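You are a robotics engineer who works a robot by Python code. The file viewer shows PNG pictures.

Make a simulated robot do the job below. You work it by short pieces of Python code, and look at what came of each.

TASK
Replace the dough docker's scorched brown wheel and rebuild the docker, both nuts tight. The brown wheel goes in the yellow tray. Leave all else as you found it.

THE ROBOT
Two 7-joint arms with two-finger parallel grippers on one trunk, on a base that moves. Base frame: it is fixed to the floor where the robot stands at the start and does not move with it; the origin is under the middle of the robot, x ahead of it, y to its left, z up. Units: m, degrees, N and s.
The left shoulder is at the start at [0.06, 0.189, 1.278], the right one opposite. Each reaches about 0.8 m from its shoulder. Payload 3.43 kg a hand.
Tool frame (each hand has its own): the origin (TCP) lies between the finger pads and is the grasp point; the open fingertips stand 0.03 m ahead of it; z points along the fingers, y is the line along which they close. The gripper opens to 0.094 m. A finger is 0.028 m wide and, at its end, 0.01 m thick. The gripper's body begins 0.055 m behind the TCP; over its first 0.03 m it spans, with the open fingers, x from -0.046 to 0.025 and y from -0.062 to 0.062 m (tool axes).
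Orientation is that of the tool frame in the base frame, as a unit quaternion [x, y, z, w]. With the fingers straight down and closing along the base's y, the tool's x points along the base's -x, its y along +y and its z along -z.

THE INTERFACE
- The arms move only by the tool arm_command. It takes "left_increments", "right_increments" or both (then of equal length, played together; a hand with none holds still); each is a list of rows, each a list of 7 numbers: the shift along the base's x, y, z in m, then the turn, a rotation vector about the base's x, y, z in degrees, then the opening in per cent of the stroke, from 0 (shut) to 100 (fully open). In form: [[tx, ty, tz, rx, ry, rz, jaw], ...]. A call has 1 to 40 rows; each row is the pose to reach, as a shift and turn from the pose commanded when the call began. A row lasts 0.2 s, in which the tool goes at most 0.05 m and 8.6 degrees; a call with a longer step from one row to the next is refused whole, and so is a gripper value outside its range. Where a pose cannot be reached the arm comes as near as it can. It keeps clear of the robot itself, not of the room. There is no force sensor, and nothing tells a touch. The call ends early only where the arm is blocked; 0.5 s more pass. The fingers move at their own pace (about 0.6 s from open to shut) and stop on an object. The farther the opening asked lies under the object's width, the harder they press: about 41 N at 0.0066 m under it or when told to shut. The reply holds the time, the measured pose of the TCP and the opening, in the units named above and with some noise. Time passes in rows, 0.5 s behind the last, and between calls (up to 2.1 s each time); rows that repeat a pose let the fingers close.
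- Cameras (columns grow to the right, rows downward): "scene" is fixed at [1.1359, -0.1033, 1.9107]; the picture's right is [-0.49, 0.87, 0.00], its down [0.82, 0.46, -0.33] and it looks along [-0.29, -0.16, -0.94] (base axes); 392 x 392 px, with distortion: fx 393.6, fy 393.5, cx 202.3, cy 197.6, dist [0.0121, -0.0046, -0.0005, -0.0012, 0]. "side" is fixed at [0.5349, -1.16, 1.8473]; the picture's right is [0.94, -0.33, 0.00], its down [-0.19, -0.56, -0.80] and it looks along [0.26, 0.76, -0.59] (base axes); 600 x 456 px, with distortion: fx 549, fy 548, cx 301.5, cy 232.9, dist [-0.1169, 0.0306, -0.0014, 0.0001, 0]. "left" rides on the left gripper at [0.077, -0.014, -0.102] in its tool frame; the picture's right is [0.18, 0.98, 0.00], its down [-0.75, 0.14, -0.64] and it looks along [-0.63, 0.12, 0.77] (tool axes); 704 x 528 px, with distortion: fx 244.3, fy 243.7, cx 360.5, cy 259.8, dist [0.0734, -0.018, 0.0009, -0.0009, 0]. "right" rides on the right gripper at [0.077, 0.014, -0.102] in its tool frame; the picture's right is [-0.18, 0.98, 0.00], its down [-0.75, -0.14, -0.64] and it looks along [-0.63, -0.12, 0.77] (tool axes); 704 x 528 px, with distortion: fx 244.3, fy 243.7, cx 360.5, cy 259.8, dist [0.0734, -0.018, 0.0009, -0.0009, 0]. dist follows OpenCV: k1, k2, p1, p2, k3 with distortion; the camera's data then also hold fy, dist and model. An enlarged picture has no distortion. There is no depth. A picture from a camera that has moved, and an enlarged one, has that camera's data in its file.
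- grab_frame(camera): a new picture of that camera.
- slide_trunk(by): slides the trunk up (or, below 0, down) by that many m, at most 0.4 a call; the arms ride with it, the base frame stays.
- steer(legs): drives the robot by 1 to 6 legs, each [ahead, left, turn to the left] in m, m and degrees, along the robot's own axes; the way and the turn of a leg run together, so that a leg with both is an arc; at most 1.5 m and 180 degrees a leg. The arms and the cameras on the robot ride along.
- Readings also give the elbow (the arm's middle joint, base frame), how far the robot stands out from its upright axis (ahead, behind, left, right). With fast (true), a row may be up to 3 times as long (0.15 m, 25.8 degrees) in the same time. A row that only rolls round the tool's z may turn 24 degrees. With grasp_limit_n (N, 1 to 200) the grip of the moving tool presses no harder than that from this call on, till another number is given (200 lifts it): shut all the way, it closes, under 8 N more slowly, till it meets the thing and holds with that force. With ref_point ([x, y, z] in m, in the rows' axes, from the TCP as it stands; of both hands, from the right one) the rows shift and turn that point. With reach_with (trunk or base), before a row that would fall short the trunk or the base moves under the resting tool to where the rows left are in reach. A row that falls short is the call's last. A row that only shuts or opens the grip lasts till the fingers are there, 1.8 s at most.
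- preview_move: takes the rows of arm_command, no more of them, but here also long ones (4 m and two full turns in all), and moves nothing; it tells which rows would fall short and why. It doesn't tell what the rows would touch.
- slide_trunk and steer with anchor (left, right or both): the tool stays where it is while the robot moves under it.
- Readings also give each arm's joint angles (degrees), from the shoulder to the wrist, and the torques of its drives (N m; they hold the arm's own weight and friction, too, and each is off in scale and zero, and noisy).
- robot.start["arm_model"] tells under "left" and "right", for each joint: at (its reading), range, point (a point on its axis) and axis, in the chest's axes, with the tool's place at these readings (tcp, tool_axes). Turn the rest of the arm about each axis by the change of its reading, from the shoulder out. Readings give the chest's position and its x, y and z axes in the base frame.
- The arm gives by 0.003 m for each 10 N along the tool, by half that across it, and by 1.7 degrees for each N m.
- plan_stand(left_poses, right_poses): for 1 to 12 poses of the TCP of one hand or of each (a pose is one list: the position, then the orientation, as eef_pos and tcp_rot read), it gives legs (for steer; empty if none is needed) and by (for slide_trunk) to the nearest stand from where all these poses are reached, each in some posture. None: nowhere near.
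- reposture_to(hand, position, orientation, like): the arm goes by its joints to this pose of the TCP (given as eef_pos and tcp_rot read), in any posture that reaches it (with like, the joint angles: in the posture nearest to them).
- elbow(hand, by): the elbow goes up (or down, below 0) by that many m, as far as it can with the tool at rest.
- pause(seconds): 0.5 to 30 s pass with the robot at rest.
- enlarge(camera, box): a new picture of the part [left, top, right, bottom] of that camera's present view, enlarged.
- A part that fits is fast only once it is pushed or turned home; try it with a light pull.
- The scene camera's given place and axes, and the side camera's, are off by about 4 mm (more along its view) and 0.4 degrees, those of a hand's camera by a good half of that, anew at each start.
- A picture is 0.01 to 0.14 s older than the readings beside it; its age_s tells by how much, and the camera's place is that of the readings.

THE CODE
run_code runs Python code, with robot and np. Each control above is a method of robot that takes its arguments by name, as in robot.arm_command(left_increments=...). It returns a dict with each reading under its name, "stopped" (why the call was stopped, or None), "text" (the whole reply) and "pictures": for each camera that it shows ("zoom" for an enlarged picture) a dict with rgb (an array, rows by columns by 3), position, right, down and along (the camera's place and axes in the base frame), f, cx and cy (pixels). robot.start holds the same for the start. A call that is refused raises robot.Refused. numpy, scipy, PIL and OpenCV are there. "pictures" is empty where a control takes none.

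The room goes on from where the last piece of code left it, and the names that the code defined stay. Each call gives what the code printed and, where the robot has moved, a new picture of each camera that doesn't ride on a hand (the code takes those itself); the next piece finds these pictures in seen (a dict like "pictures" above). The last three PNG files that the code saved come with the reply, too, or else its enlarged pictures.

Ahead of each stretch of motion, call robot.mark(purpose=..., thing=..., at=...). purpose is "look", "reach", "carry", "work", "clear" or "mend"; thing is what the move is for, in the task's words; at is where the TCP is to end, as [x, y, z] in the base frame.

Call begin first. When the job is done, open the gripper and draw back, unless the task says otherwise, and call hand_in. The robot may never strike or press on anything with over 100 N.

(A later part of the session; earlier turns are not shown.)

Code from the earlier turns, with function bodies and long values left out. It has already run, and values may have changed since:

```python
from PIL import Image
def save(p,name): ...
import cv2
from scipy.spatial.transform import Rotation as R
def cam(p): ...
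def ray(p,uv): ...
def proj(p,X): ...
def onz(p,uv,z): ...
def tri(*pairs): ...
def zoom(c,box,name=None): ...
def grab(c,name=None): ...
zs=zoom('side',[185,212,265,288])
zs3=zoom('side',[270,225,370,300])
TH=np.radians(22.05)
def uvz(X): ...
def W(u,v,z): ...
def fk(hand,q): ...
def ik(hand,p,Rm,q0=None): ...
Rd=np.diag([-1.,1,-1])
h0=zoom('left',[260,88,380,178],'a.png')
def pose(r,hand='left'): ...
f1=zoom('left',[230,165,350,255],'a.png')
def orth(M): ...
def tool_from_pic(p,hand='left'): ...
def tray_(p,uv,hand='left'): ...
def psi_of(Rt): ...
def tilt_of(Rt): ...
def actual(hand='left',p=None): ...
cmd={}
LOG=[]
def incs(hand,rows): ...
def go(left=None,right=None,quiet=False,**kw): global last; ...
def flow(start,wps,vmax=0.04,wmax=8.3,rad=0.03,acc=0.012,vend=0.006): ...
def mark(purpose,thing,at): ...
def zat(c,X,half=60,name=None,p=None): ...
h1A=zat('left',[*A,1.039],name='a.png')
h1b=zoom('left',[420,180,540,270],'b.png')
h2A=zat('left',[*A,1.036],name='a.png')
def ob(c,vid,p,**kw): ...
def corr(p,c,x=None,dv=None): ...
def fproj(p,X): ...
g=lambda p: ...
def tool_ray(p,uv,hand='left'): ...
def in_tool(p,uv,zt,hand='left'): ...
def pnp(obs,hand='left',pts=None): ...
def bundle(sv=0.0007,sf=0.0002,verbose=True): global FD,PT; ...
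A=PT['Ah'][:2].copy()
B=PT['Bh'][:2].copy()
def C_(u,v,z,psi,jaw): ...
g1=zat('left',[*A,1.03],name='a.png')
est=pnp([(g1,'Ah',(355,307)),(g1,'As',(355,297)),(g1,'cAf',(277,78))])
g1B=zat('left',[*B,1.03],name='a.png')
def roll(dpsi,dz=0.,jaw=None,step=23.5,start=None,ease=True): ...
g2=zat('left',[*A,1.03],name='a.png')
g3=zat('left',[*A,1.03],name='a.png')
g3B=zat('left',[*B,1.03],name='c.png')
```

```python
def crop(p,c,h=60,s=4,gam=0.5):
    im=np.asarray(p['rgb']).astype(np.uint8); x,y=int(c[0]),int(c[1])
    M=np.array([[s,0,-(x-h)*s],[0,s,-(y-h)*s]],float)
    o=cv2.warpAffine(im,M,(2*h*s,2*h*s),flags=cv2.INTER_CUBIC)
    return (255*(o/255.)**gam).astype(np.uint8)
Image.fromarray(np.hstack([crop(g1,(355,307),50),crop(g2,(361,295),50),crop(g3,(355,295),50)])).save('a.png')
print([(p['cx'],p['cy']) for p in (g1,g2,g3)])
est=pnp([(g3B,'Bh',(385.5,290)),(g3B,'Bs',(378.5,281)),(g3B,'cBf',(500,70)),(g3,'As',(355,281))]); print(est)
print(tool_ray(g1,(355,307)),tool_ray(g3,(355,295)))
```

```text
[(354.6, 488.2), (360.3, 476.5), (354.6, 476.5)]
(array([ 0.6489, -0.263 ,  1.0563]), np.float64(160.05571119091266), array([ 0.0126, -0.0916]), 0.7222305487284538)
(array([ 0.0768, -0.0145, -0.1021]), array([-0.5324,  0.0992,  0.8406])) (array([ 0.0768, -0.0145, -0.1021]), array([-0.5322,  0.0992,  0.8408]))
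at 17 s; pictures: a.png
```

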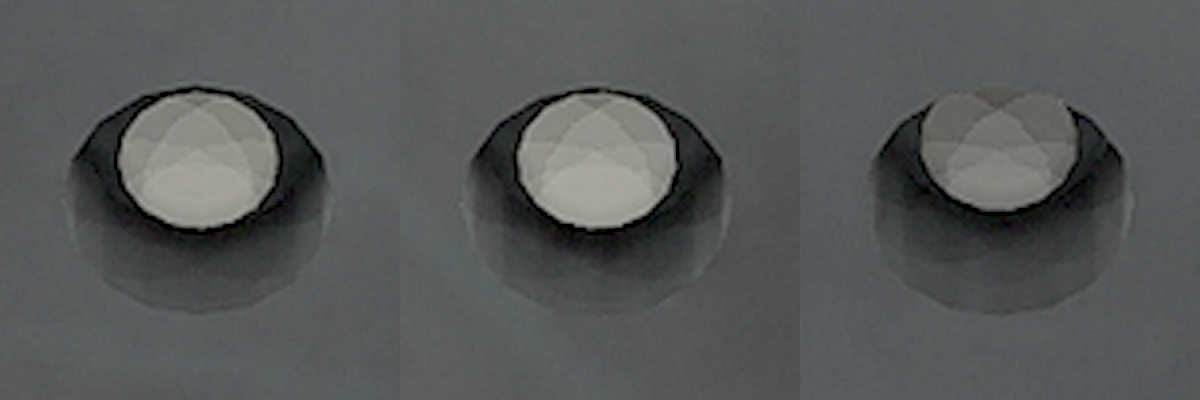

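```python
PITCH=0.001
def unscrew_cycle(zg,psi0=-170,psi1=160,pull=0.0015):
    c=cmd['left'].copy(); o=c.copy(); o[4]=36
    back=roll(psi0-c[3],dz=zg-c[2],start=o); sh=back[-1].copy(); sh[4]=0
    fw=roll(psi1-psi0,dz=PITCH*(psi1-psi0)/360+pull,start=sh)
    return go(left=[o]+back+[back[-1],sh]+fw)
ZG0=1.0548; turnA=330
unscrew_cycle(ZG0+PITCH*turnA/360); turnA+=330
g4=zat('left',[*A,1.03],name='a.png'); g4B=zat('left',[*B,1.03],name='b.png')
Image.fromarray(np.hstack([crop(p,(p['cx'],p['cy']-181.5),50) for p in (g1,g3,g4)])).save('c.png')
```

```text
left t 25.5 n 35 cmd [  0.6519  -0.2645   1.0581 160.       0.    ] | err mm [-1.42  1.88 -1.57] dpsi 0.28 tilt [-0.11  0.08] | read-act [-1.3 -0.4  1.4] w 0.0247 
   q [-6.1, 24.6, 22.8, 113.0, -0.3, 19.6, 166.4] tq [0.65, -14.32, -8.14, -3.5, -0.01, -0.17, -0.07]
at 26 s; pictures: scene, side, a.png, b.png, c.png
```

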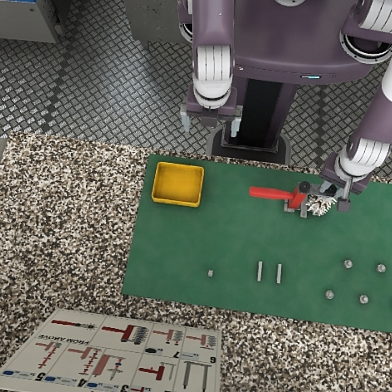

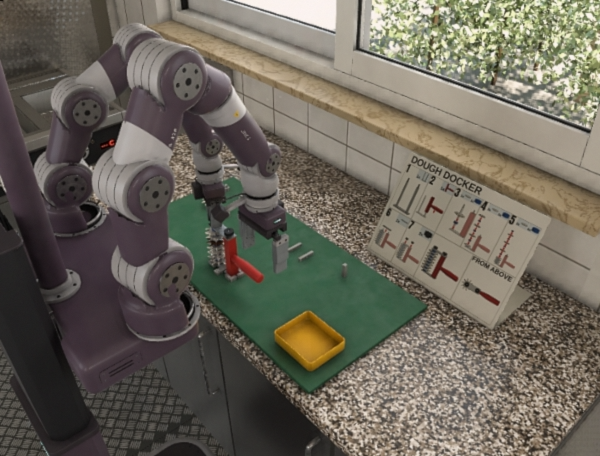

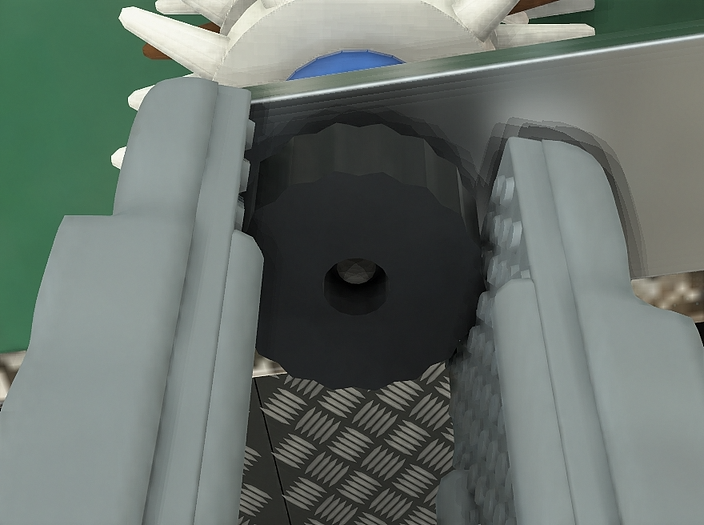

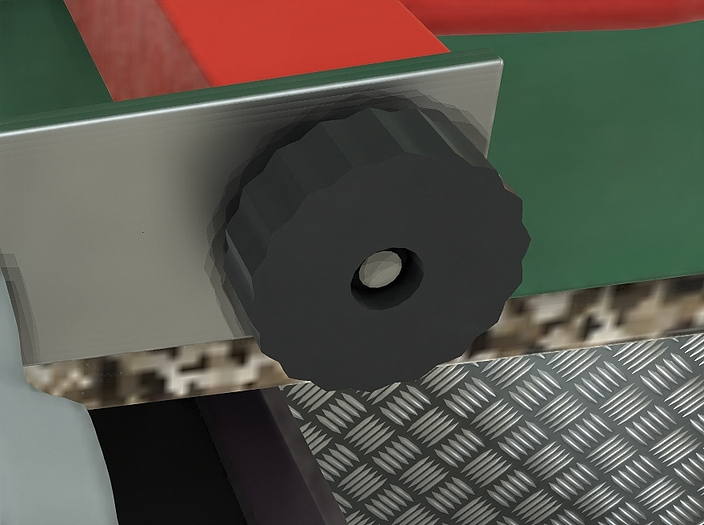

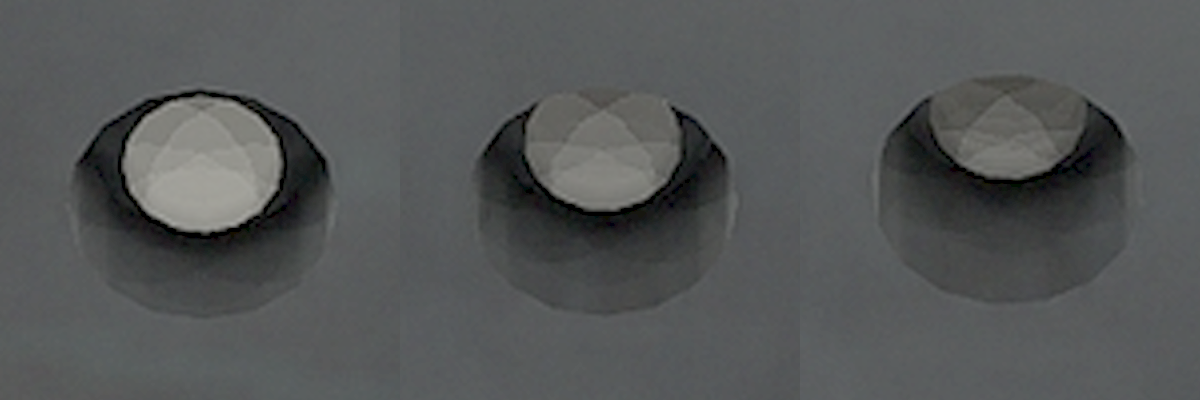

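```python
def gray(p): return cv2.cvtColor(np.asarray(p['rgb']).astype(np.uint8),cv2.COLOR_RGB2GRAY).astype(np.float32)
def track(p0,q0,p1,h=25,s=40,guess=None):
    """where the patch round q0 of p0 lies in p1"""
    a,b=gray(p0),gray(p1); hx,hy=(h,h) if np.isscalar(h) else h
    x,y=int(round(q0[0])),int(round(q0[1])); T=a[y-hy:y+hy+1,x-hx:x+hx+1]
    gq=np.array(q0)+[p1['cx']-p0['cx'],p1['cy']-p0['cy']] if guess is None else guess
    x0=max(0,int(gq[0])-hx-s); y0=max(0,int(gq[1])-hy-s)
    m=cv2.matchTemplate(b[y0:int(gq[1])+hy+s+1,x0:int(gq[0])+hx+s+1],T,cv2.TM_CCOEFF_NORMED)
    j,i=np.unravel_index(m.argmax(),m.shape); sub=lambda l,c,r:0.5*(l-r)/(l-2*c+r-1e-9)
    di=sub(*m[j,i-1:i+2]) if 0<i<m.shape[1]-1 else 0; dj=sub(*m[j-1:j+2,i]) if 0<j<m.shape[0]-1 else 0
    return np.array([x0+i+di+hx+q0[0]-x,y0+j+dj+hy+q0[1]-y]),float(m.max())
def rim_bottom(p,q,hw=45):
    # nut's far rim against the floor, highest-contrast edge: mean row of the edge over some columns
    g=gray(p); ys=[]
    for x in range(int(q[0])-hw,int(q[0])+hw):
        col=cv2.GaussianBlur(g[:,x:x+1],(1,3),0)[:,0]; seg=col[int(q[1])-30:int(q[1])+30]; base=np.median(seg[:8])
        k=np.argmax(np.abs(seg-base)>12); ys.append(int(q[1])-30+k)
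    return np.median(ys)
def nut_state(pA,pB):
    qs,m1=track(g3B,(378.5,281),pB,22); qc,m2=track(g3B,(500,70),pB,25)
    hole,m3=track(g3,(355,316),pA,(36,14),25); hole=hole+[0,295.5-316]
    est=pnp([(pB,'Bs',qs),(pB,'cBf',qc)])
    # A's axis in the tool frame from B's place: height of the hole along that axis
    Rt=R.from_euler('z',TH+np.radians(est[1])).as_matrix()@Rd; _,Rr=tool_from_pic(pB); 
    Rr=R.from_euler('z',np.radians(est[1]-psi_of(Rr))).as_matrix()@Rr
    o,v=tool_ray(pA,hole); o=W(*est[0])+Rr@o; v=Rr@v
    a0=W(*A,0); hv=np.r_[v[:2],0]; t=((a0-o)@hv)/(hv@hv); X=o+t*v
    return dict(top=float(X[2]),tcp=est[0],m=np.round([m1,m2,m3],2),hole=hole-[pA['cx'],pA['cy']])
print(nut_state(g3,g3B)); print(nut_state(g4,g4B))
```

```text
{'top': 1.0380993641438772, 'tcp': array([ 0.6485, -0.2632,  1.056 ]), 'm': array([1., 1., 1.]), 'hole': array([   0.4004, -181.0228])}
{'top': 1.0387215659685176, 'tcp': array([ 0.6484, -0.2628,  1.0569]), 'm': array([0.97, 0.99, 0.94]), 'hole': array([   1.6029, -183.9654])}
at 26 s; pictures: none, as the robot has not moved
```

```python
for k in range(3):
    unscrew_cycle(ZG0+PITCH*turnA/360,pull=0.002); turnA+=330
    g4=zat('left',[*A,1.03],name='a.png'); g4B=zat('left',[*B,1.03],name='b.png')
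    st=nut_state(g4,g4B); ex=1.037+PITCH*turnA/360
    print(turnA,st,'excess mm',round((st['top']-ex)*1000,2))
    if abs(st['top']-ex)>0.0006 or st['m'].min()<0.7: break
s1=zoom('side',[195,205,255,250],'c.png')
```

```text
left t 33.6 n 35 cmd [  0.6519  -0.2645   1.0595 160.       0.    ] | err mm [-2.99  1.68 -0.72] dpsi 0.13 tilt [-0.05 -0.17] | read-act [-1.   0.2  0.1] w 0.0231 
   q [-5.8, 23.1, 25.1, 111.8, 0.8, 19.9, 164.8] tq [1.46, -13.17, -8.35, -3.9, -0.1, 0.26, 0.04]
990 {'top': 1.040221610015743, 'tcp': array([ 0.6486, -0.2632,  1.0581]), 'm': array([0.98, 0.98, 0.9 ]), 'hole': array([   0.4939, -180.3469])} excess mm 0.47
left t 41.8 n 35 cmd [  0.6519  -0.2645   1.0605 160.       0.    ] | err mm [-3.49  1.99 -1.48] dpsi 0.16 tilt [ 0.03 -0.3 ] | read-act [0.7 1.6 1.7] w 0.0241 
   q [-5.7, 22.1, 27.1, 110.6, 0.8, 20.1, 164.8] tq [0.78, -13.75, -8.52, -3.96, -0.19, -0.07, 0.06]
1320 {'top': 1.0404417536713266, 'tcp': array([ 0.6485, -0.2631,  1.0584]), 'm': array([0.98, 0.98, 0.87]), 'hole': array([   0.7514, -181.4807])} excess mm -0.22
left t 50.1 n 35 cmd [  0.6519  -0.2645   1.0614 160.       0.    ] | err mm [-2.85  2.62  1.24] dpsi 0.25 tilt [ 0.19 -0.09] | read-act [-0.  -1.2 -0.5] w 0.0245 
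   q [-5.9, 21.2, 28.5, 109.6, 0.3, 20.5, 165.5] tq [0.44, -11.8, -7.0, -2.82, 0.02, 0.11, -0.02]
1650 {'top': 1.0429019917454003, 'tcp': array([ 0.649 , -0.2628,  1.0622]), 'm': array([0.95, 0.99, 0.87]), 'hole': array([   0.8523, -184.3913])} excess mm 1.32
at 50 s; pictures: scene, side, a.png, b.png, c.png
```

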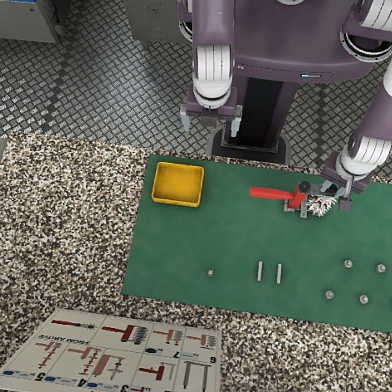

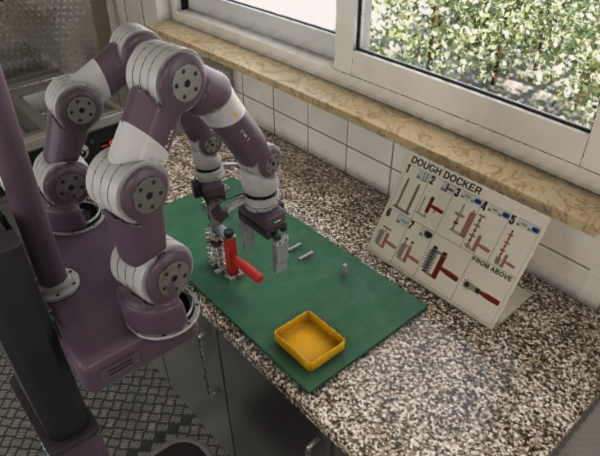

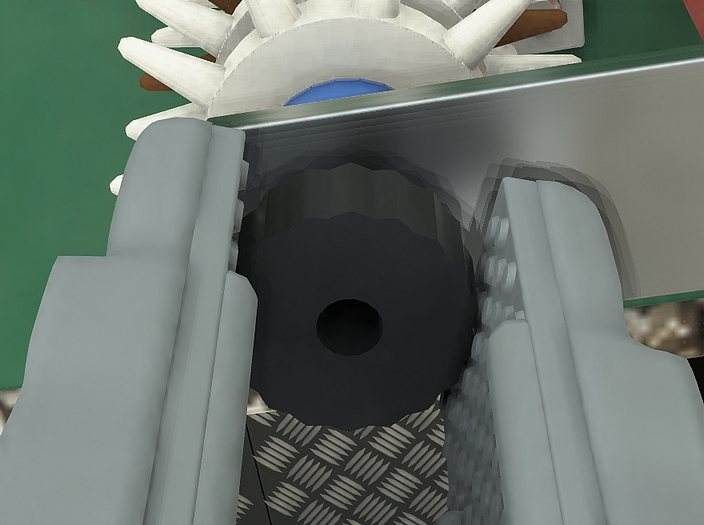

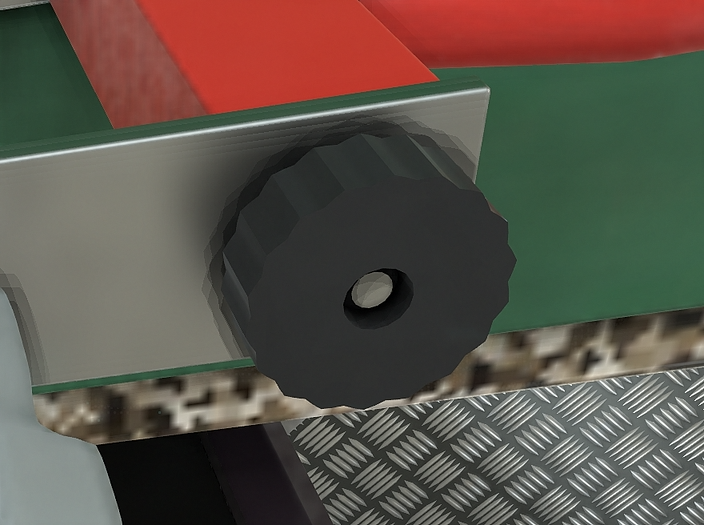

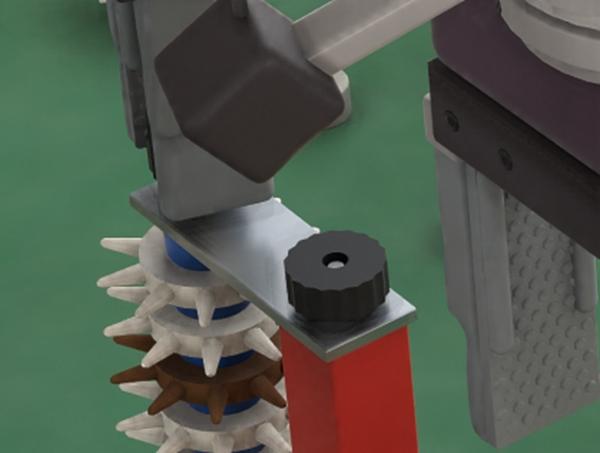

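```python
print(LOG[-1]['t'])
im=np.vstack([np.hstack([crop(h1b,(255,232),40,5,0.8),crop(h1b,(405,258),40,5,0.8),crop(h1b,(318,398),40,5,0.8)]),np.hstack([crop(f1,(347,312),40,5,0.8),crop(f1,(343,430),40,5,0.8),crop(zs3,(110,152),40,5,0.8)])])
Image.fromarray(im).save('a.png')
```

```text
50.1
at 50 s; pictures: a.png
```

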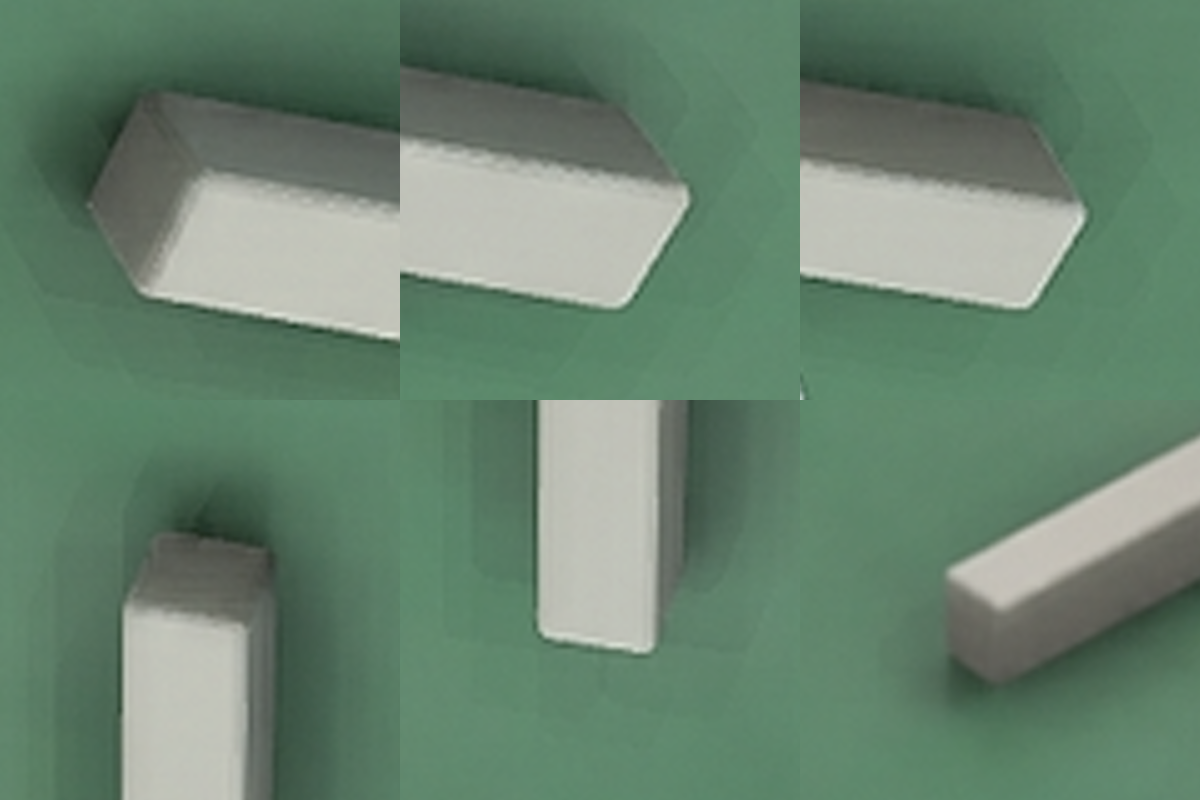

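```python
def uc(c,q,h=40,s=5): return (c[0]-h+q[0]/s,c[1]-h+q[1]/s)
ob('left',1,h1b,bAtl=uc((255,232),(200,167)),bAtr=uc((255,232),(140,295)),bAbl=uc((255,232),(146,88)),bAbr=uc((255,232),(86,208)),bAfl=uc((405,258),(292,190)),bAfr=uc((405,258),(224,311)))
ob('left',0,f1,bAtl=uc((347,312),(250,219)),bAtr=uc((347,312),(124,206)),bAbl=uc((347,312),(273,147)),bAbr=uc((347,312),(153,133)),bAfl=uc((343,430),(256,255)),bAfr=uc((343,430),(137,240)))
ob('side',20,zs3,bAtl=uc((110,152),(146,175)),bAtr=uc((110,152),(200,212)),bAbl=uc((110,152),(148,250)),bAbr=uc((110,152),(200,288)))
bundle()
print('bar B far end',[uvz(onz(corr(h1b,'left'),uc((318,398),q),PT['bAfl'][2])) for q in [(289,211),(229,312)]],[uvz(onz(corr(h1b,'left'),uc((405,258),q),PT['bAfl'][2])) for q in [(292,190),(224,311)]])
mark('carry',"the docker's wheel-side nut",[0.64,-0.13,0.927])
c=cmd['left'].copy()
go(left=[c+[0,0,dz,0,0] for dz in (0.002,0.005,0.009,0.014,0.02)])
g5=zat('left',[*A,1.035],name='a.png'); s1=zoom('side',[195,195,255,240],'b.png')
```

```text
cost 31.48539878045753 rms px 0.46077338671372847 finger [0.0239 0.9464 0.0392] sd left [0.21 0.33 0.72 1.31 1.31 1.22]
left [-0.41  0.15 -0.14] [-0.05 -0.04 -0.11]
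right [-0.93  1.13  4.11] [-0.13 -0.01  0.09]
side [-1.54 -1.54  1.15] [-0.13  0.04  0.08]
scene [-2.89  0.11 -5.49] [-0.26 -0.08 -0.55]
view shifts {0: (0.33, 1.61, -0.08), 1: (-0.75, -0.61, -1.02), 2: (-0.43, -0.52, 0.86), 3: (0.73, 0.11, 0.07), 10: (0.26, -0.21, -0.04)}
Ah [ 0.6492 -0.2629  1.0372] [0.4  0.48 0.87]
As [ 0.6491 -0.2629  1.0351] [0.4  0.48 0.88]
Bh [ 0.6488 -0.3246  1.0368] [0.41 0.54 0.86]
Bs [ 0.6488 -0.3246  1.035 ] [0.41 0.54 0.87]
bAbl [ 0.8185 -0.3447  0.8926] [0.78 0.63 1.32]
bAbr [ 0.8185 -0.3523  0.8928] [0.79 0.63 1.32]
bAfl [ 0.8673 -0.3444  0.9025] [1.52 0.67 2.02]
bAfr [ 0.8679 -0.3525  0.902 ] [1.53 0.68 2.02]
bAtl [ 0.8186 -0.3444  0.9014] [0.78 0.62 1.3 ]
bAtr [ 0.8187 -0.3522  0.9018] [0.78 0.63 1.3 ]
cAf [ 0.6628 -0.2493  1.0226] [0.4  0.48 0.92]
cAn [ 0.6355 -0.2493  1.0226] [0.4  0.49 0.92]
cBf [ 0.6624 -0.3383  1.0228] [0.43 0.54 0.89]
cBn [ 0.6354 -0.3383  1.0221] [0.42 0.56 0.9 ]
p1 [ 0.7944 -0.1739  0.9124] [0.62 0.73 1.37]
p2 [ 0.7945 -0.0893  0.9131] [0.66 1.07 1.54]
p3 [ 0.8783 -0.219   0.9127] [0.87 0.76 1.41]
p4 [ 0.8788 -0.1347  0.9127] [0.85 0.97 1.51]
finger res [-0.2  0.2 -0.1 -0.1  1.2 -0.8 -0.3  1.9  0.   0.7 -0.6 -0.2 -0.1  0.1 -0.1 -2.3]
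bad []
bar B far end [array([ 0.8691, -0.3946,  0.9025]), array([ 0.8692, -0.4023,  0.9025])] [array([ 0.8691, -0.3445,  0.9025]), array([ 0.8694, -0.3523,  0.9025])]
left t 51.4 n 5 cmd [  0.6519  -0.2645   1.0814 160.       0.    ] | err mm [-3.39  1.5   0.86] dpsi 0.06 tilt [ 0.18 -0.09] | read-act [-0.9  0.4 -0. ] w 0.0245 
   q [-6.1, 18.4, 27.1, 110.8, 0.2, 23.4, 165.7] tq [0.45, -10.68, -6.77, -3.32, 0.12, 0.11, -0.04]
at 51 s; pictures: scene, side, a.png, b.png
```

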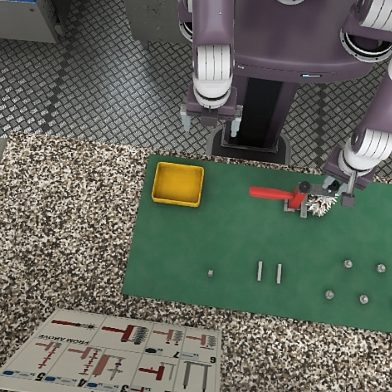

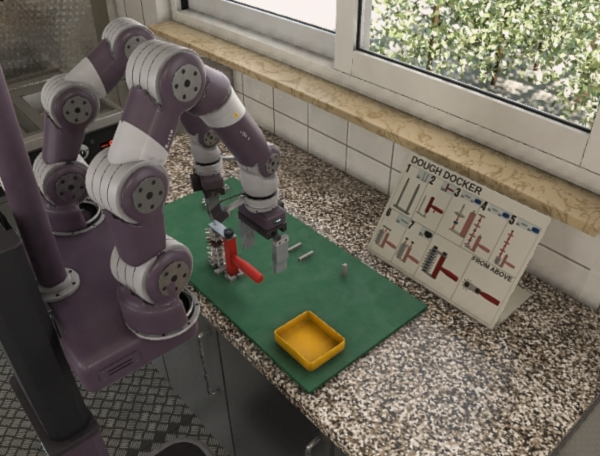

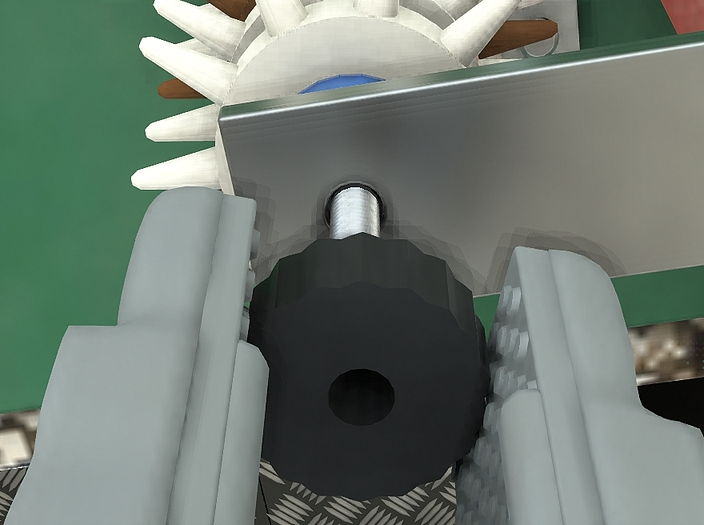

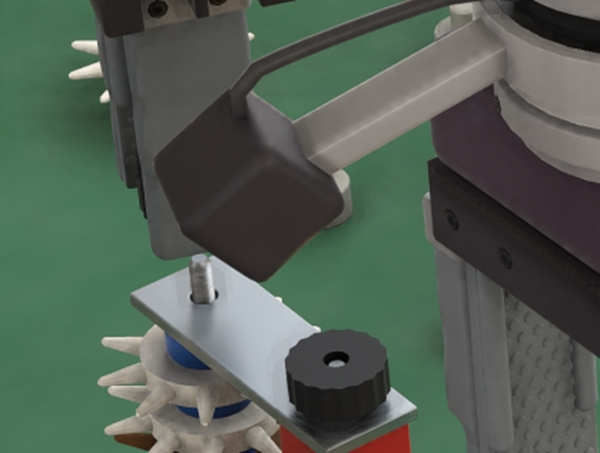

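```python
OFF=np.array([0.0027,-0.0017,-0.0010]); MAT=0.8925
def ramp(rows,start,psi1=None,jaw1=None,a=0.,b=1.,ja=0.,jb=1.):
    """spread the turn and the opening over the rows between the fractions a and b"""
    n=len(rows); out=[]
    for i,r_ in enumerate(rows):
        r_=r_.copy(); t=(i+1)/n
        if psi1 is not None:
            s=np.clip((t-a)/(b-a),0,1); s=0.6*s+0.4*s*s*(3-2*s); r_[3]=start[3]+(psi1-start[3])*s
        if jaw1 is not None:
            s=np.clip((t-ja)/(jb-ja),0,1); r_[4]=start[4]+(jaw1-start[4])*s
        out.append(r_)
    return out
NA=np.array([0.62,-0.12]); c=cmd['left'].copy()
rows=flow(c,[C_(*NA,1.085,c[3],0),C_(*NA,MAT+0.0338+0.004,c[3],0)],vmax=0.035,rad=0.06,acc=0.008)
print(len(rows))
rows=ramp(rows,c,psi1=-10,b=0.93); e=C_(*NA,MAT+0.0338-0.0004,-10,0); rows+=[(rows[-1]+e)/2,e]
print(np.diff([c[3]]+[r_[3] for r_ in rows]).round(1))
try:
    go(left=rows)
    n1=zat('left',[*NA,MAT+0.01],name='a.png'); grab('left','b.png')
except robot.Refused as ex: print('refused',ex)
```

```text
11
[-11.8 -14.9 -17.3 -18.9 -19.8 -19.9 -19.2 -17.7 -15.5 -12.6  -2.4   0.    0. ]
refused row 1 steps farther than a row can; nothing moved
at 51 s; pictures: scene, side
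```

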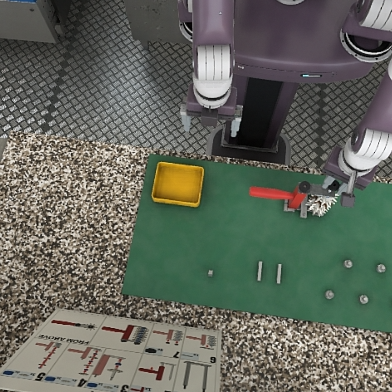

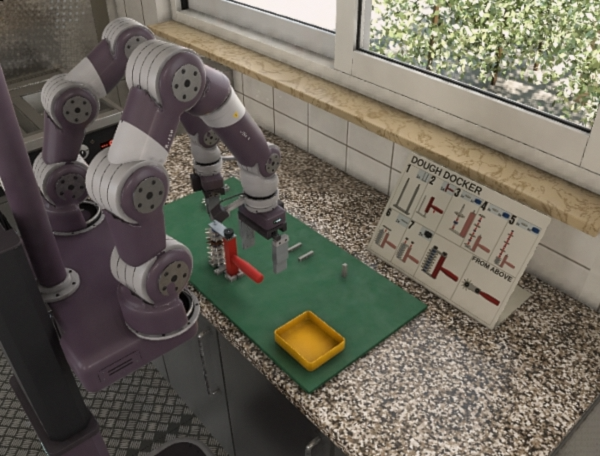

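```python
def path(start,wps,psi1=None,jaw1=None,vmax=0.035,rad=0.05,acc=0.008,ja=0.,jb=1.,a=0.,b=1.,vend=0.005):
    """smooth path through the (u,v,z) waypoints, turn and opening spread along it"""
    start=np.array(start,float); W5=[np.r_[w[:3],start[3],start[4]] for w in wps]
    need=0 if psi1 is None else abs(psi1-start[3])/8.45/(b-a); k=1.
    while True:
        rows=flow(start,W5,vmax=vmax*k,rad=rad,acc=acc*k*k,vend=vend*k)
        if len(rows)>=need: break
        k*=0.97
    n=len(rows)
    for i,r_ in enumerate(rows):
        t=(i+1)/n
        if psi1 is not None: r_[3]=start[3]+(psi1-start[3])*np.clip((t-a)/(b-a),0,1)
        if jaw1 is not None: r_[4]=start[4]+(jaw1-start[4])*np.clip((t-ja)/(jb-ja),0,1)
    return rows
def T_(u,v,z): return np.array([u,v,z])+OFF
c=cmd['left'].copy()
rows=path(c,[T_(*NA,1.085),T_(*NA,MAT+0.0338+0.002)],psi1=-5,rad=0.06)
e=C_(*NA,MAT+0.0338-0.0004,-5,0); rows+=[e]
go(left=rows)
n1=zat('left',[*NA,MAT+0.01],name='a.png'); n1f=grab('left','b.png')
```

```text
left t 55.9 n 21 cmd [ 0.6227 -0.1217  0.9249 -5.      0.    ] | err mm [-1.61  1.7   1.2 ] dpsi 0.10 tilt [0.07 0.06] | read-act [-0.4  2.  -0.4] w 0.0245 
   q [20.0, 42.3, 36.0, 98.4, -0.2, 3.1, -25.0] tq [0.62, -13.62, -5.71, -1.23, 0.07, 0.0, -0.01]
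at 56 s; pictures: scene, side, a.png, b.png
```

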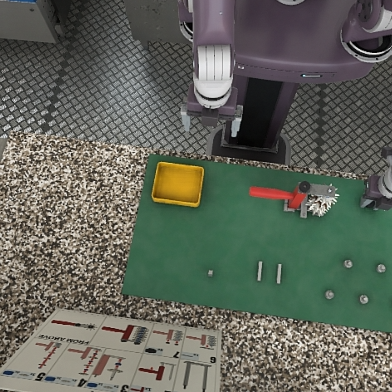

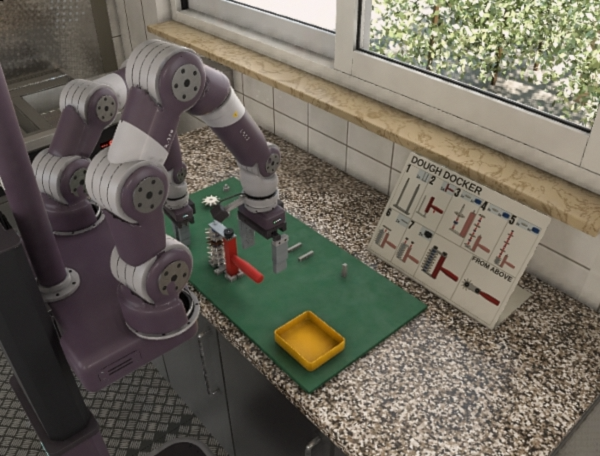

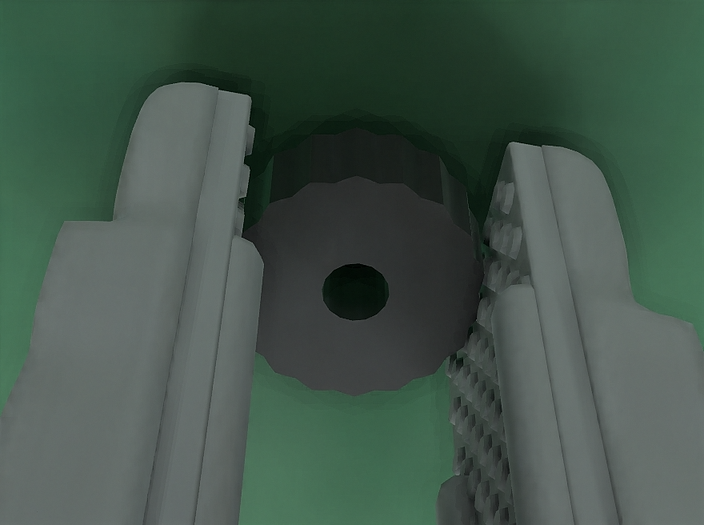

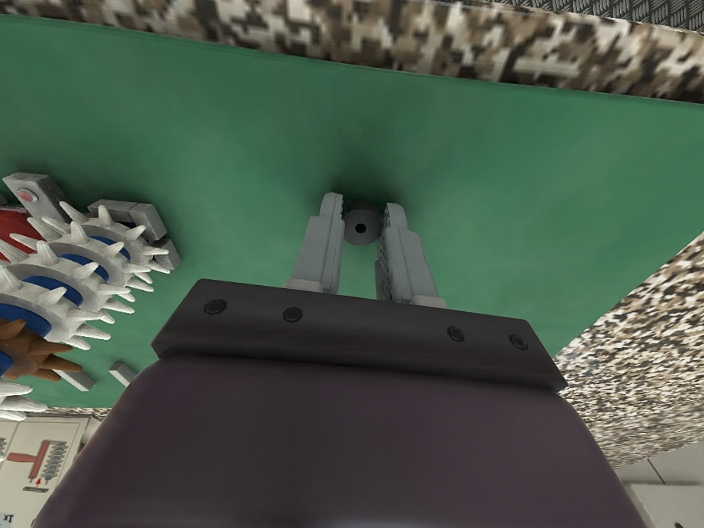

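```python
n2=zoom('left',[0,160,190,302],'a.png'); n3=zoom('left',[0,290,170,418],'b.png'); s1=zoom('side',[155,205,215,250],'c.png')
```

```text
at 56 s; pictures: a.png, b.png, c.png
```

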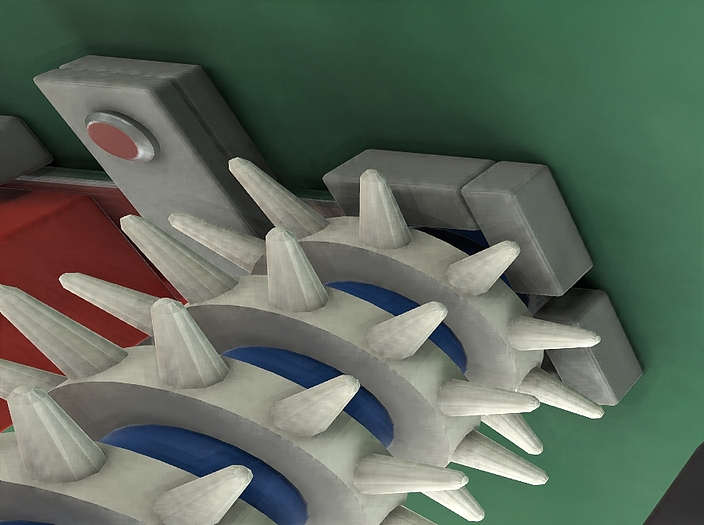

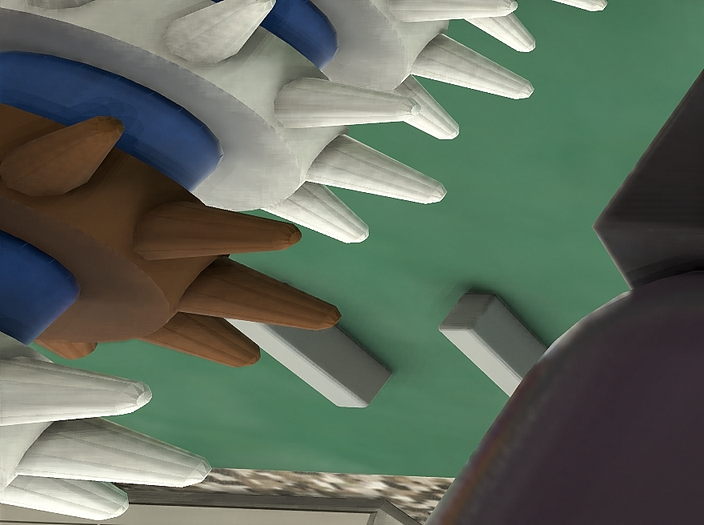

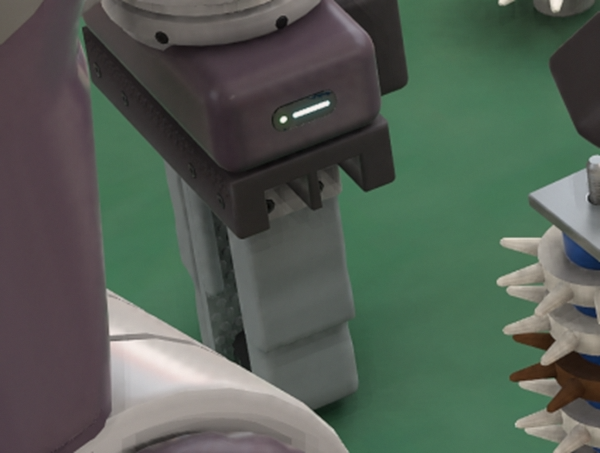

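```python
ob('left',4,n3,bAtl=(473,330),bAtr=(439,328),bAbl=(499,294),bAbr=(466,291),bBfl=(367,408),bBfr=(335,405))
ob('left',1,h1b,bBfl=uc((318,398),(289,211)),bBfr=uc((318,398),(229,312)))
ob('left',4,n2,bolt=(113,140)); ob('left',0,h0,bolt=(412,79)); ob('side',20,zs,bolt=(258,346))
bundle()
A=PT['As'][:2].copy(); B=PT['Bs'][:2].copy()
def on_cyl(p,c,q,r,ax=None):
    ax=A if ax is None else ax
    o,v=ray(corr(p,c),q); o=uvz(o); v=uvz(v); d=o[:2]-ax; a=v[:2]@v[:2]; b=d@v[:2]; cc=d@d-r*r; D=b*b-a*cc
    t=(-b-np.sqrt(max(D,0)))/a; X=o+t*v
    return round(float(X[2]),4),round(float(np.degrees(np.arctan2(X[1]-A[1],X[0]-A[0]))),1),round(float(np.linalg.norm(X[:2]-ax)),4)
print('top wheel tips',tri((corr(h1A,'left'),(194,196)),(corr(h0,'left'),(487,165))), )
for nm,pp in [('t1',((h1A,(194,196)),(h0,(487,166)))),('t2',((h1A,(553,153)),(h2A,(148,47)))),('br',((h1A,(533,92)),(h2A,(173,88))))]:
    X,e=tri(*[(corr(p,'left'),q) for p,q in pp]); print(nm,uvz(X),np.linalg.norm(uvz(X)[:2]-A),e)
print('brown',[on_cyl(n3,'left',q,0.029) for q in [(113,127),(293,236),(335,316)]])
print('w4',[on_cyl(n3,'left',q,0.029) for q in [(413,108),(441,191)]],'w6',[on_cyl(n3,'left',q,0.029) for q in [(143,394),(204,471)]])
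print('w1',[on_cyl(n2,'left',q,0.029) for q in [(372,175),(511,249)]],'w2',[on_cyl(n2,'left',q,0.029) for q in [(278,235),(438,310)]],'w3',[on_cyl(n2,'left',q,0.029) for q in [(168,307),(350,383)]])
```

```text
cost 37.62124737691816 rms px 0.5072319104503809 finger [0.0096 0.9034 0.0416] sd left [0.2  0.33 0.66 1.27 1.28 1.18]
left [-0.38  0.14  0.05] [-0.04 -0.05 -0.13]
right [-0.87  1.08  4.14] [-0.12 -0.03  0.09]
side [-1.42 -2.    0.37] [-0.16  0.04  0.16]
scene [-2.86  0.15 -5.42] [-0.25 -0.09 -0.54]
view shifts {0: (0.26, 1.53, -0.17), 1: (-0.79, -0.67, -1.01), 2: (-0.47, -0.6, 0.87), 3: (0.69, 0.04, 0.1), 4: (0.13, 0.17, 0.03), 10: (0.25, -0.2, -0.05)}
Ah [ 0.6491 -0.263   1.0371] [0.37 0.41 0.76]
As [ 0.649 -0.263  1.035] [0.37 0.42 0.77]
Bh [ 0.6487 -0.3247  1.0367] [0.39 0.47 0.74]
Bs [ 0.6487 -0.3247  1.0349] [0.39 0.47 0.75]
bAbl [ 0.8186 -0.3448  0.892 ] [0.7  0.56 1.  ]
bAbr [ 0.8186 -0.3525  0.892 ] [0.71 0.57 1.01]
bAfl [ 0.867  -0.3445  0.9024] [1.47 0.62 1.86]
bAfr [ 0.8677 -0.3526  0.9019] [1.48 0.63 1.86]
bAtl [ 0.8184 -0.3444  0.9014] [0.7  0.56 0.99]
bAtr [ 0.8186 -0.3524  0.9014] [0.7  0.56 0.99]
bBfl [ 0.8673 -0.3948  0.9018] [1.05 0.68 1.09]
bBfr [ 0.8673 -0.403   0.9015] [1.14 0.71 1.11]
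bolt [ 0.6224 -0.2938  0.9031] [0.45 0.5  0.91]
cAf [ 0.6627 -0.2494  1.0225] [0.37 0.41 0.8 ]
cAn [ 0.6354 -0.2494  1.0225] [0.37 0.42 0.8 ]
cBf [ 0.6623 -0.3384  1.0227] [0.41 0.48 0.76]
cBn [ 0.6353 -0.3383  1.022 ] [0.41 0.5  0.78]
p1 [ 0.7942 -0.174   0.9122] [0.58 0.62 1.11]
p2 [ 0.7944 -0.0894  0.9129] [0.62 0.94 1.29]
p3 [ 0.8782 -0.2191  0.9124] [0.8  0.67 1.16]
p4 [ 0.8787 -0.1349  0.9124] [0.79 0.82 1.25]
finger res [-0.2  0.1 -0.2 -0.2  1.3 -0.7 -0.2  2.   0.1  0.6 -0.6 -0.2 -0.2  0.1 -0.2 -2.3]
bad []
top wheel tips (array([ 0.6778, -0.0209,  0.996 ]), [0.0013918190723158244, 0.001391819072315785])
t1 [ 0.6205 -0.2738  0.9962] 0.030505036354168624 [0.0013295560021092442, 0.0013295560021090176]
t2 [ 0.6684 -0.2352  1.056 ] 0.03393550900470035 [0.0024785598418575437, 0.002478559841857589]
br [ 0.664  -0.235   1.0465] 0.031789971018005195 [0.0017138560850727981, 0.0017138560850727786]
brown [(0.9707, 126.0, 0.029), (0.9709, 90.1, 0.029), (0.9708, 54.8, 0.029)]
w4 [(0.9551, 90.2, 0.029), (0.9552, 55.5, 0.029)] w6 [(0.9864, 90.3, 0.029), (0.9865, 53.5, 0.029)]
w1 [(0.9078, 163.0, 0.029), (0.9085, 126.2, 0.029)] w2 [(0.9239, 162.9, 0.029), (0.924, 126.2, 0.029)] w3 [(0.9396, 162.4, 0.029), (0.9395, 126.3, 0.029)]
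at 56 s; pictures: none, as the robot has not moved
```

```python
MAT=0.8917
cs=corr(zs,'side')
for q,n in [((321,164),'cBn'),((367,144),'cBf'),((200,73),'cAn')]:
    print(n,proj(cs,W(*PT[n])),q)
print('nut B rim',[ (z,proj(cs,W(B[0]-0.0128*0.5,B[1]-0.0128*0.866,z)).round(1)) for z in (1.037,1.027,1.025,1.0225)])
o,v=tool_ray(n1,(357,177)); t=(0.0128-o[0])/v[0]; print('rim top z',(o+t*v)); o,v=tool_ray(n1,(358,128)); t=(0.0128-o[0])/v[0]; print('rim bottom z',(o+t*v))
go(left=[cmd['left']+[0,0,-0.0015,0,0]])
n2b=zoom('left',[0,160,190,302]); n1b=zat('left',[*NA,MAT+0.01],name='a.png')
print(pnp([(n2,'bolt',(113,140))]),pnp([(n2b,'bolt',track(n2,(113,140),n2b,30)[0])]),track(n2,(113,140),n2b,30),track(n2,(550,200),n2b,40))
Image.fromarray(crop(zs,(323,125),55,6,0.6)).save('b.png')
```

```text
cBn [[316.9782 167.8919]] (321, 164)
cBf [[369.308  141.0243]] (367, 144)
cAn [[199.104   74.1143]] (200, 73)
nut B rim [(1.037, array([[324.3, 129.9]])), (1.027, array([[326.2, 149. ]])), (1.025, array([[326.6, 152.8]])), (1.0225, array([[327.1, 157.5]]))]
rim top z [ 0.0128 -0.0023  0.0196]
rim bottom z [ 0.0128 -0.0022  0.0298]
left t 56.6 n 1 cmd [ 0.6227 -0.1217  0.9234 -5.      0.    ] | err mm [-1.32  2.14  0.13] dpsi 0.08 tilt [ 0.03 -0.01] | read-act [0.7 1.4 1.3] w 0.0245 
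   q [20.0, 42.5, 36.1, 98.3, 0.6, 3.0, -25.8] tq [0.95, -12.17, -5.75, -1.85, 0.07, 0.12, 0.01]
(array([ 0.6213, -0.1199,  0.9261]), np.float64(-4.885990997560664), array([0.0677, 0.0656]), 0.03248421140150927) (array([ 0.6216, -0.1204,  0.9248]), np.float64(-4.908372379335581), array([ 0.0278, -0.0657]), 0.18726468807970423) (array([110.0437, 141.8135]), 0.9846348166465759) (array([548.9674, 202.1228]), 0.9889246225357056)
at 57 s; pictures: scene, side, a.png, b.png
```

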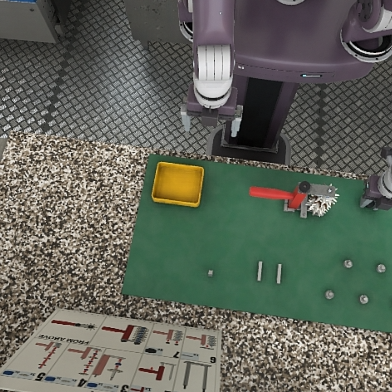

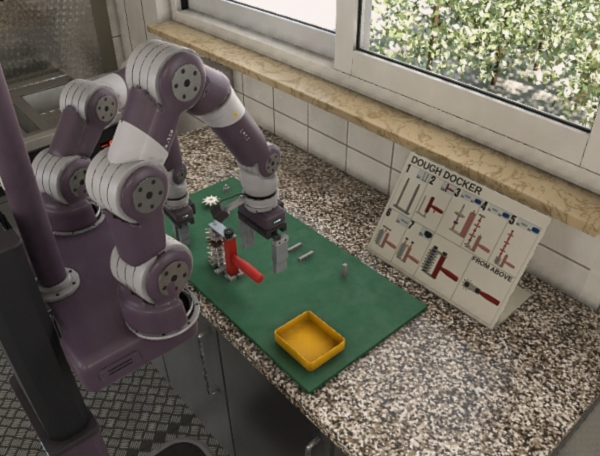

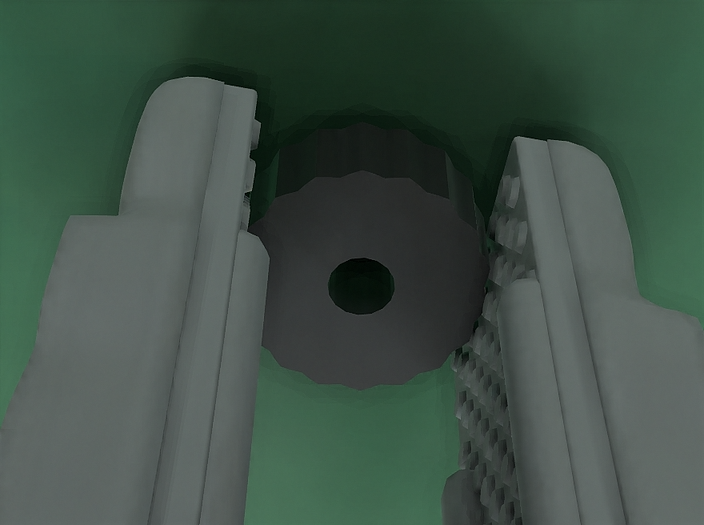

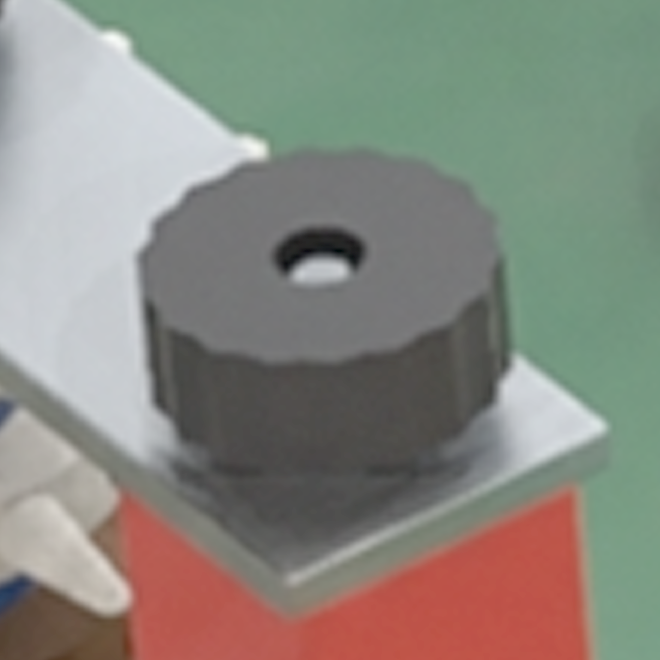

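```python
PARK={'nutA':cmd['left'].copy()}
mark('clear',"the docker's wheel-side nut",[*NA,0.96])
o=cmd['left'].copy(); o[4]=42
go(left=[o],quiet=True)
nA_rest=zat('left',[*NA,MAT+0.01],name='c.png')
mark('reach',"the docker's handle-side nut",[*B,1.0565])
rows=path(cmd['left'],[T_(*NA,1.10),T_(*B,1.10),T_(*B,1.078)],psi1=-180,rad=[0.08,0.025],a=0.05)
go(left=rows)
b1=zat('left',[*B,1.036],name='a.png'); b1A=zat('left',[*A,1.03],name='b.png')
```

```text
left t 61.9 n 22 cmd [   0.6514   -0.3264    1.077  -180.       42.    ] | err mm [-1.91  1.77  1.1 ] dpsi 0.07 tilt [-0.12 -0.18] | read-act [-0.8 -0.7 -0.9] w 0.0396 
   q [-16.3, 21.0, 26.5, 107.8, 0.5, 24.8, -164.4] tq [1.0, -12.05, -6.8, -3.31, 0.08, -0.08, -0.01]
at 62 s; pictures: scene, side, c.png, a.png, b.png
```

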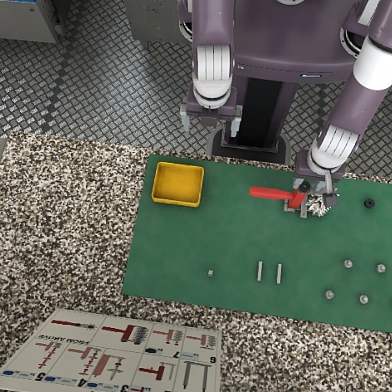

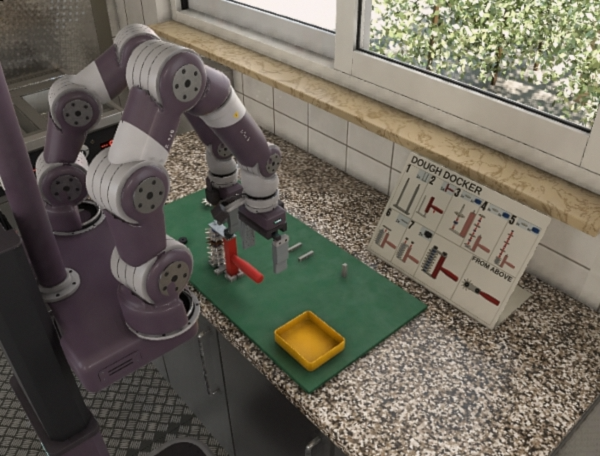

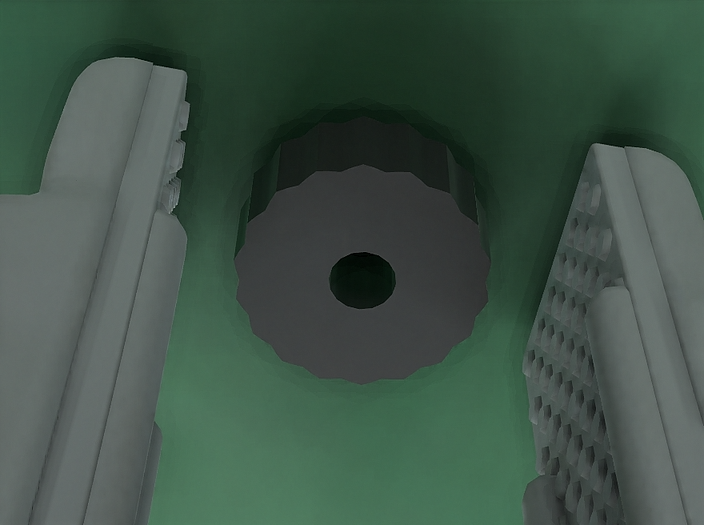

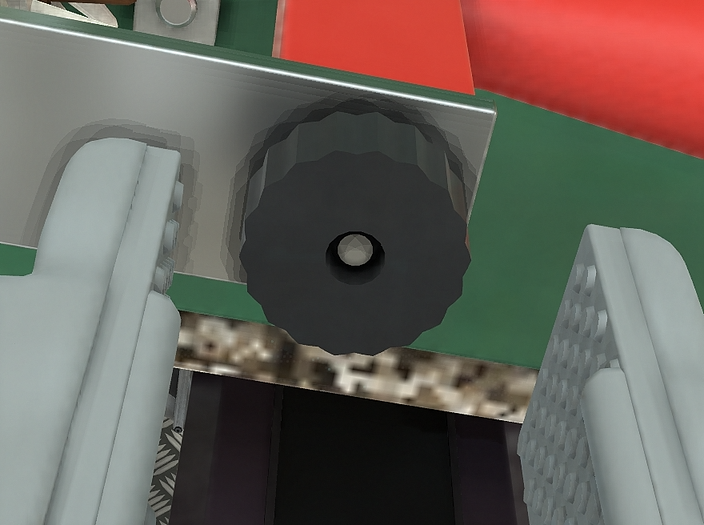

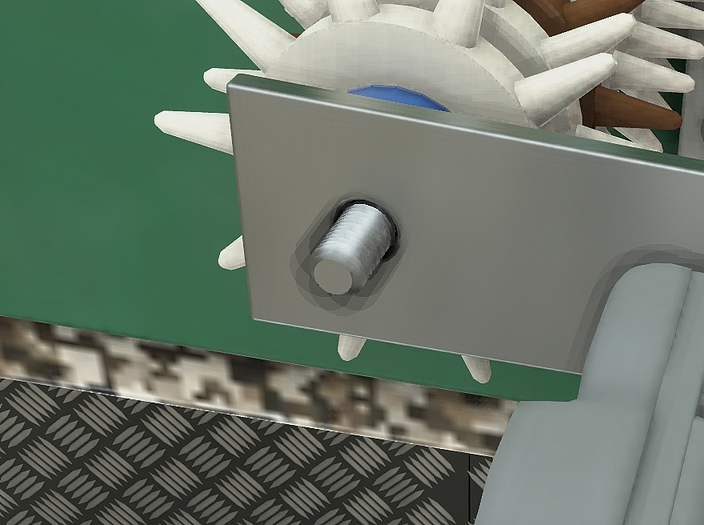

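```python
obs=[(b1,'Bh',(355.5,258.5)),(b1,'Bs',(355,250)),(b1,'cBf',(496,112)),(b1A,'As',(333,277)),(b1A,'cAf',(227,84)),(b1A,'cAn',(252,320))]
est=pnp(obs); print(est, 'cmd-true',cmd['left'][:3]-est[0])
for p,n,q in obs: ob('left',5,p,**{n:q})
if est[3]<1.5:
    OFF=cmd['left'][:3]-est[0]; OFF[2]=-0.001
    t=C_(*B,1.0558,-180,40); rows=flow(cmd['left'],[t],vmax=0.012); t0=t.copy(); t0[4]=0
    go(left=rows+[t,t0]); ZG0B=t[2]
    b2=zat('left',[*B,1.03],name='a.png'); b2A=zat('left',[*A,1.03],name='b.png')
```

```text
(array([ 0.6488, -0.3253,  1.0776]), np.float64(-179.95502304957884), array([-0.0982, -0.2255]), 0.5403948349559633) cmd-true [ 0.0027 -0.0011 -0.0006]
left t 63.4 n 5 cmd [   0.6514   -0.3258    1.0548 -180.        0.    ] | err mm [-3.67  1.71  0.92] dpsi 0.20 tilt [-0.02  0.01] | read-act [ 1.1 -0.5 -1. ] w 0.0248 
   q [-16.3, 23.6, 28.2, 106.8, 0.0, 21.2, -163.8] tq [1.11, -12.57, -7.02, -2.97, -0.01, -0.01, -0.04]
at 63 s; pictures: scene, side, a.png, b.png
```

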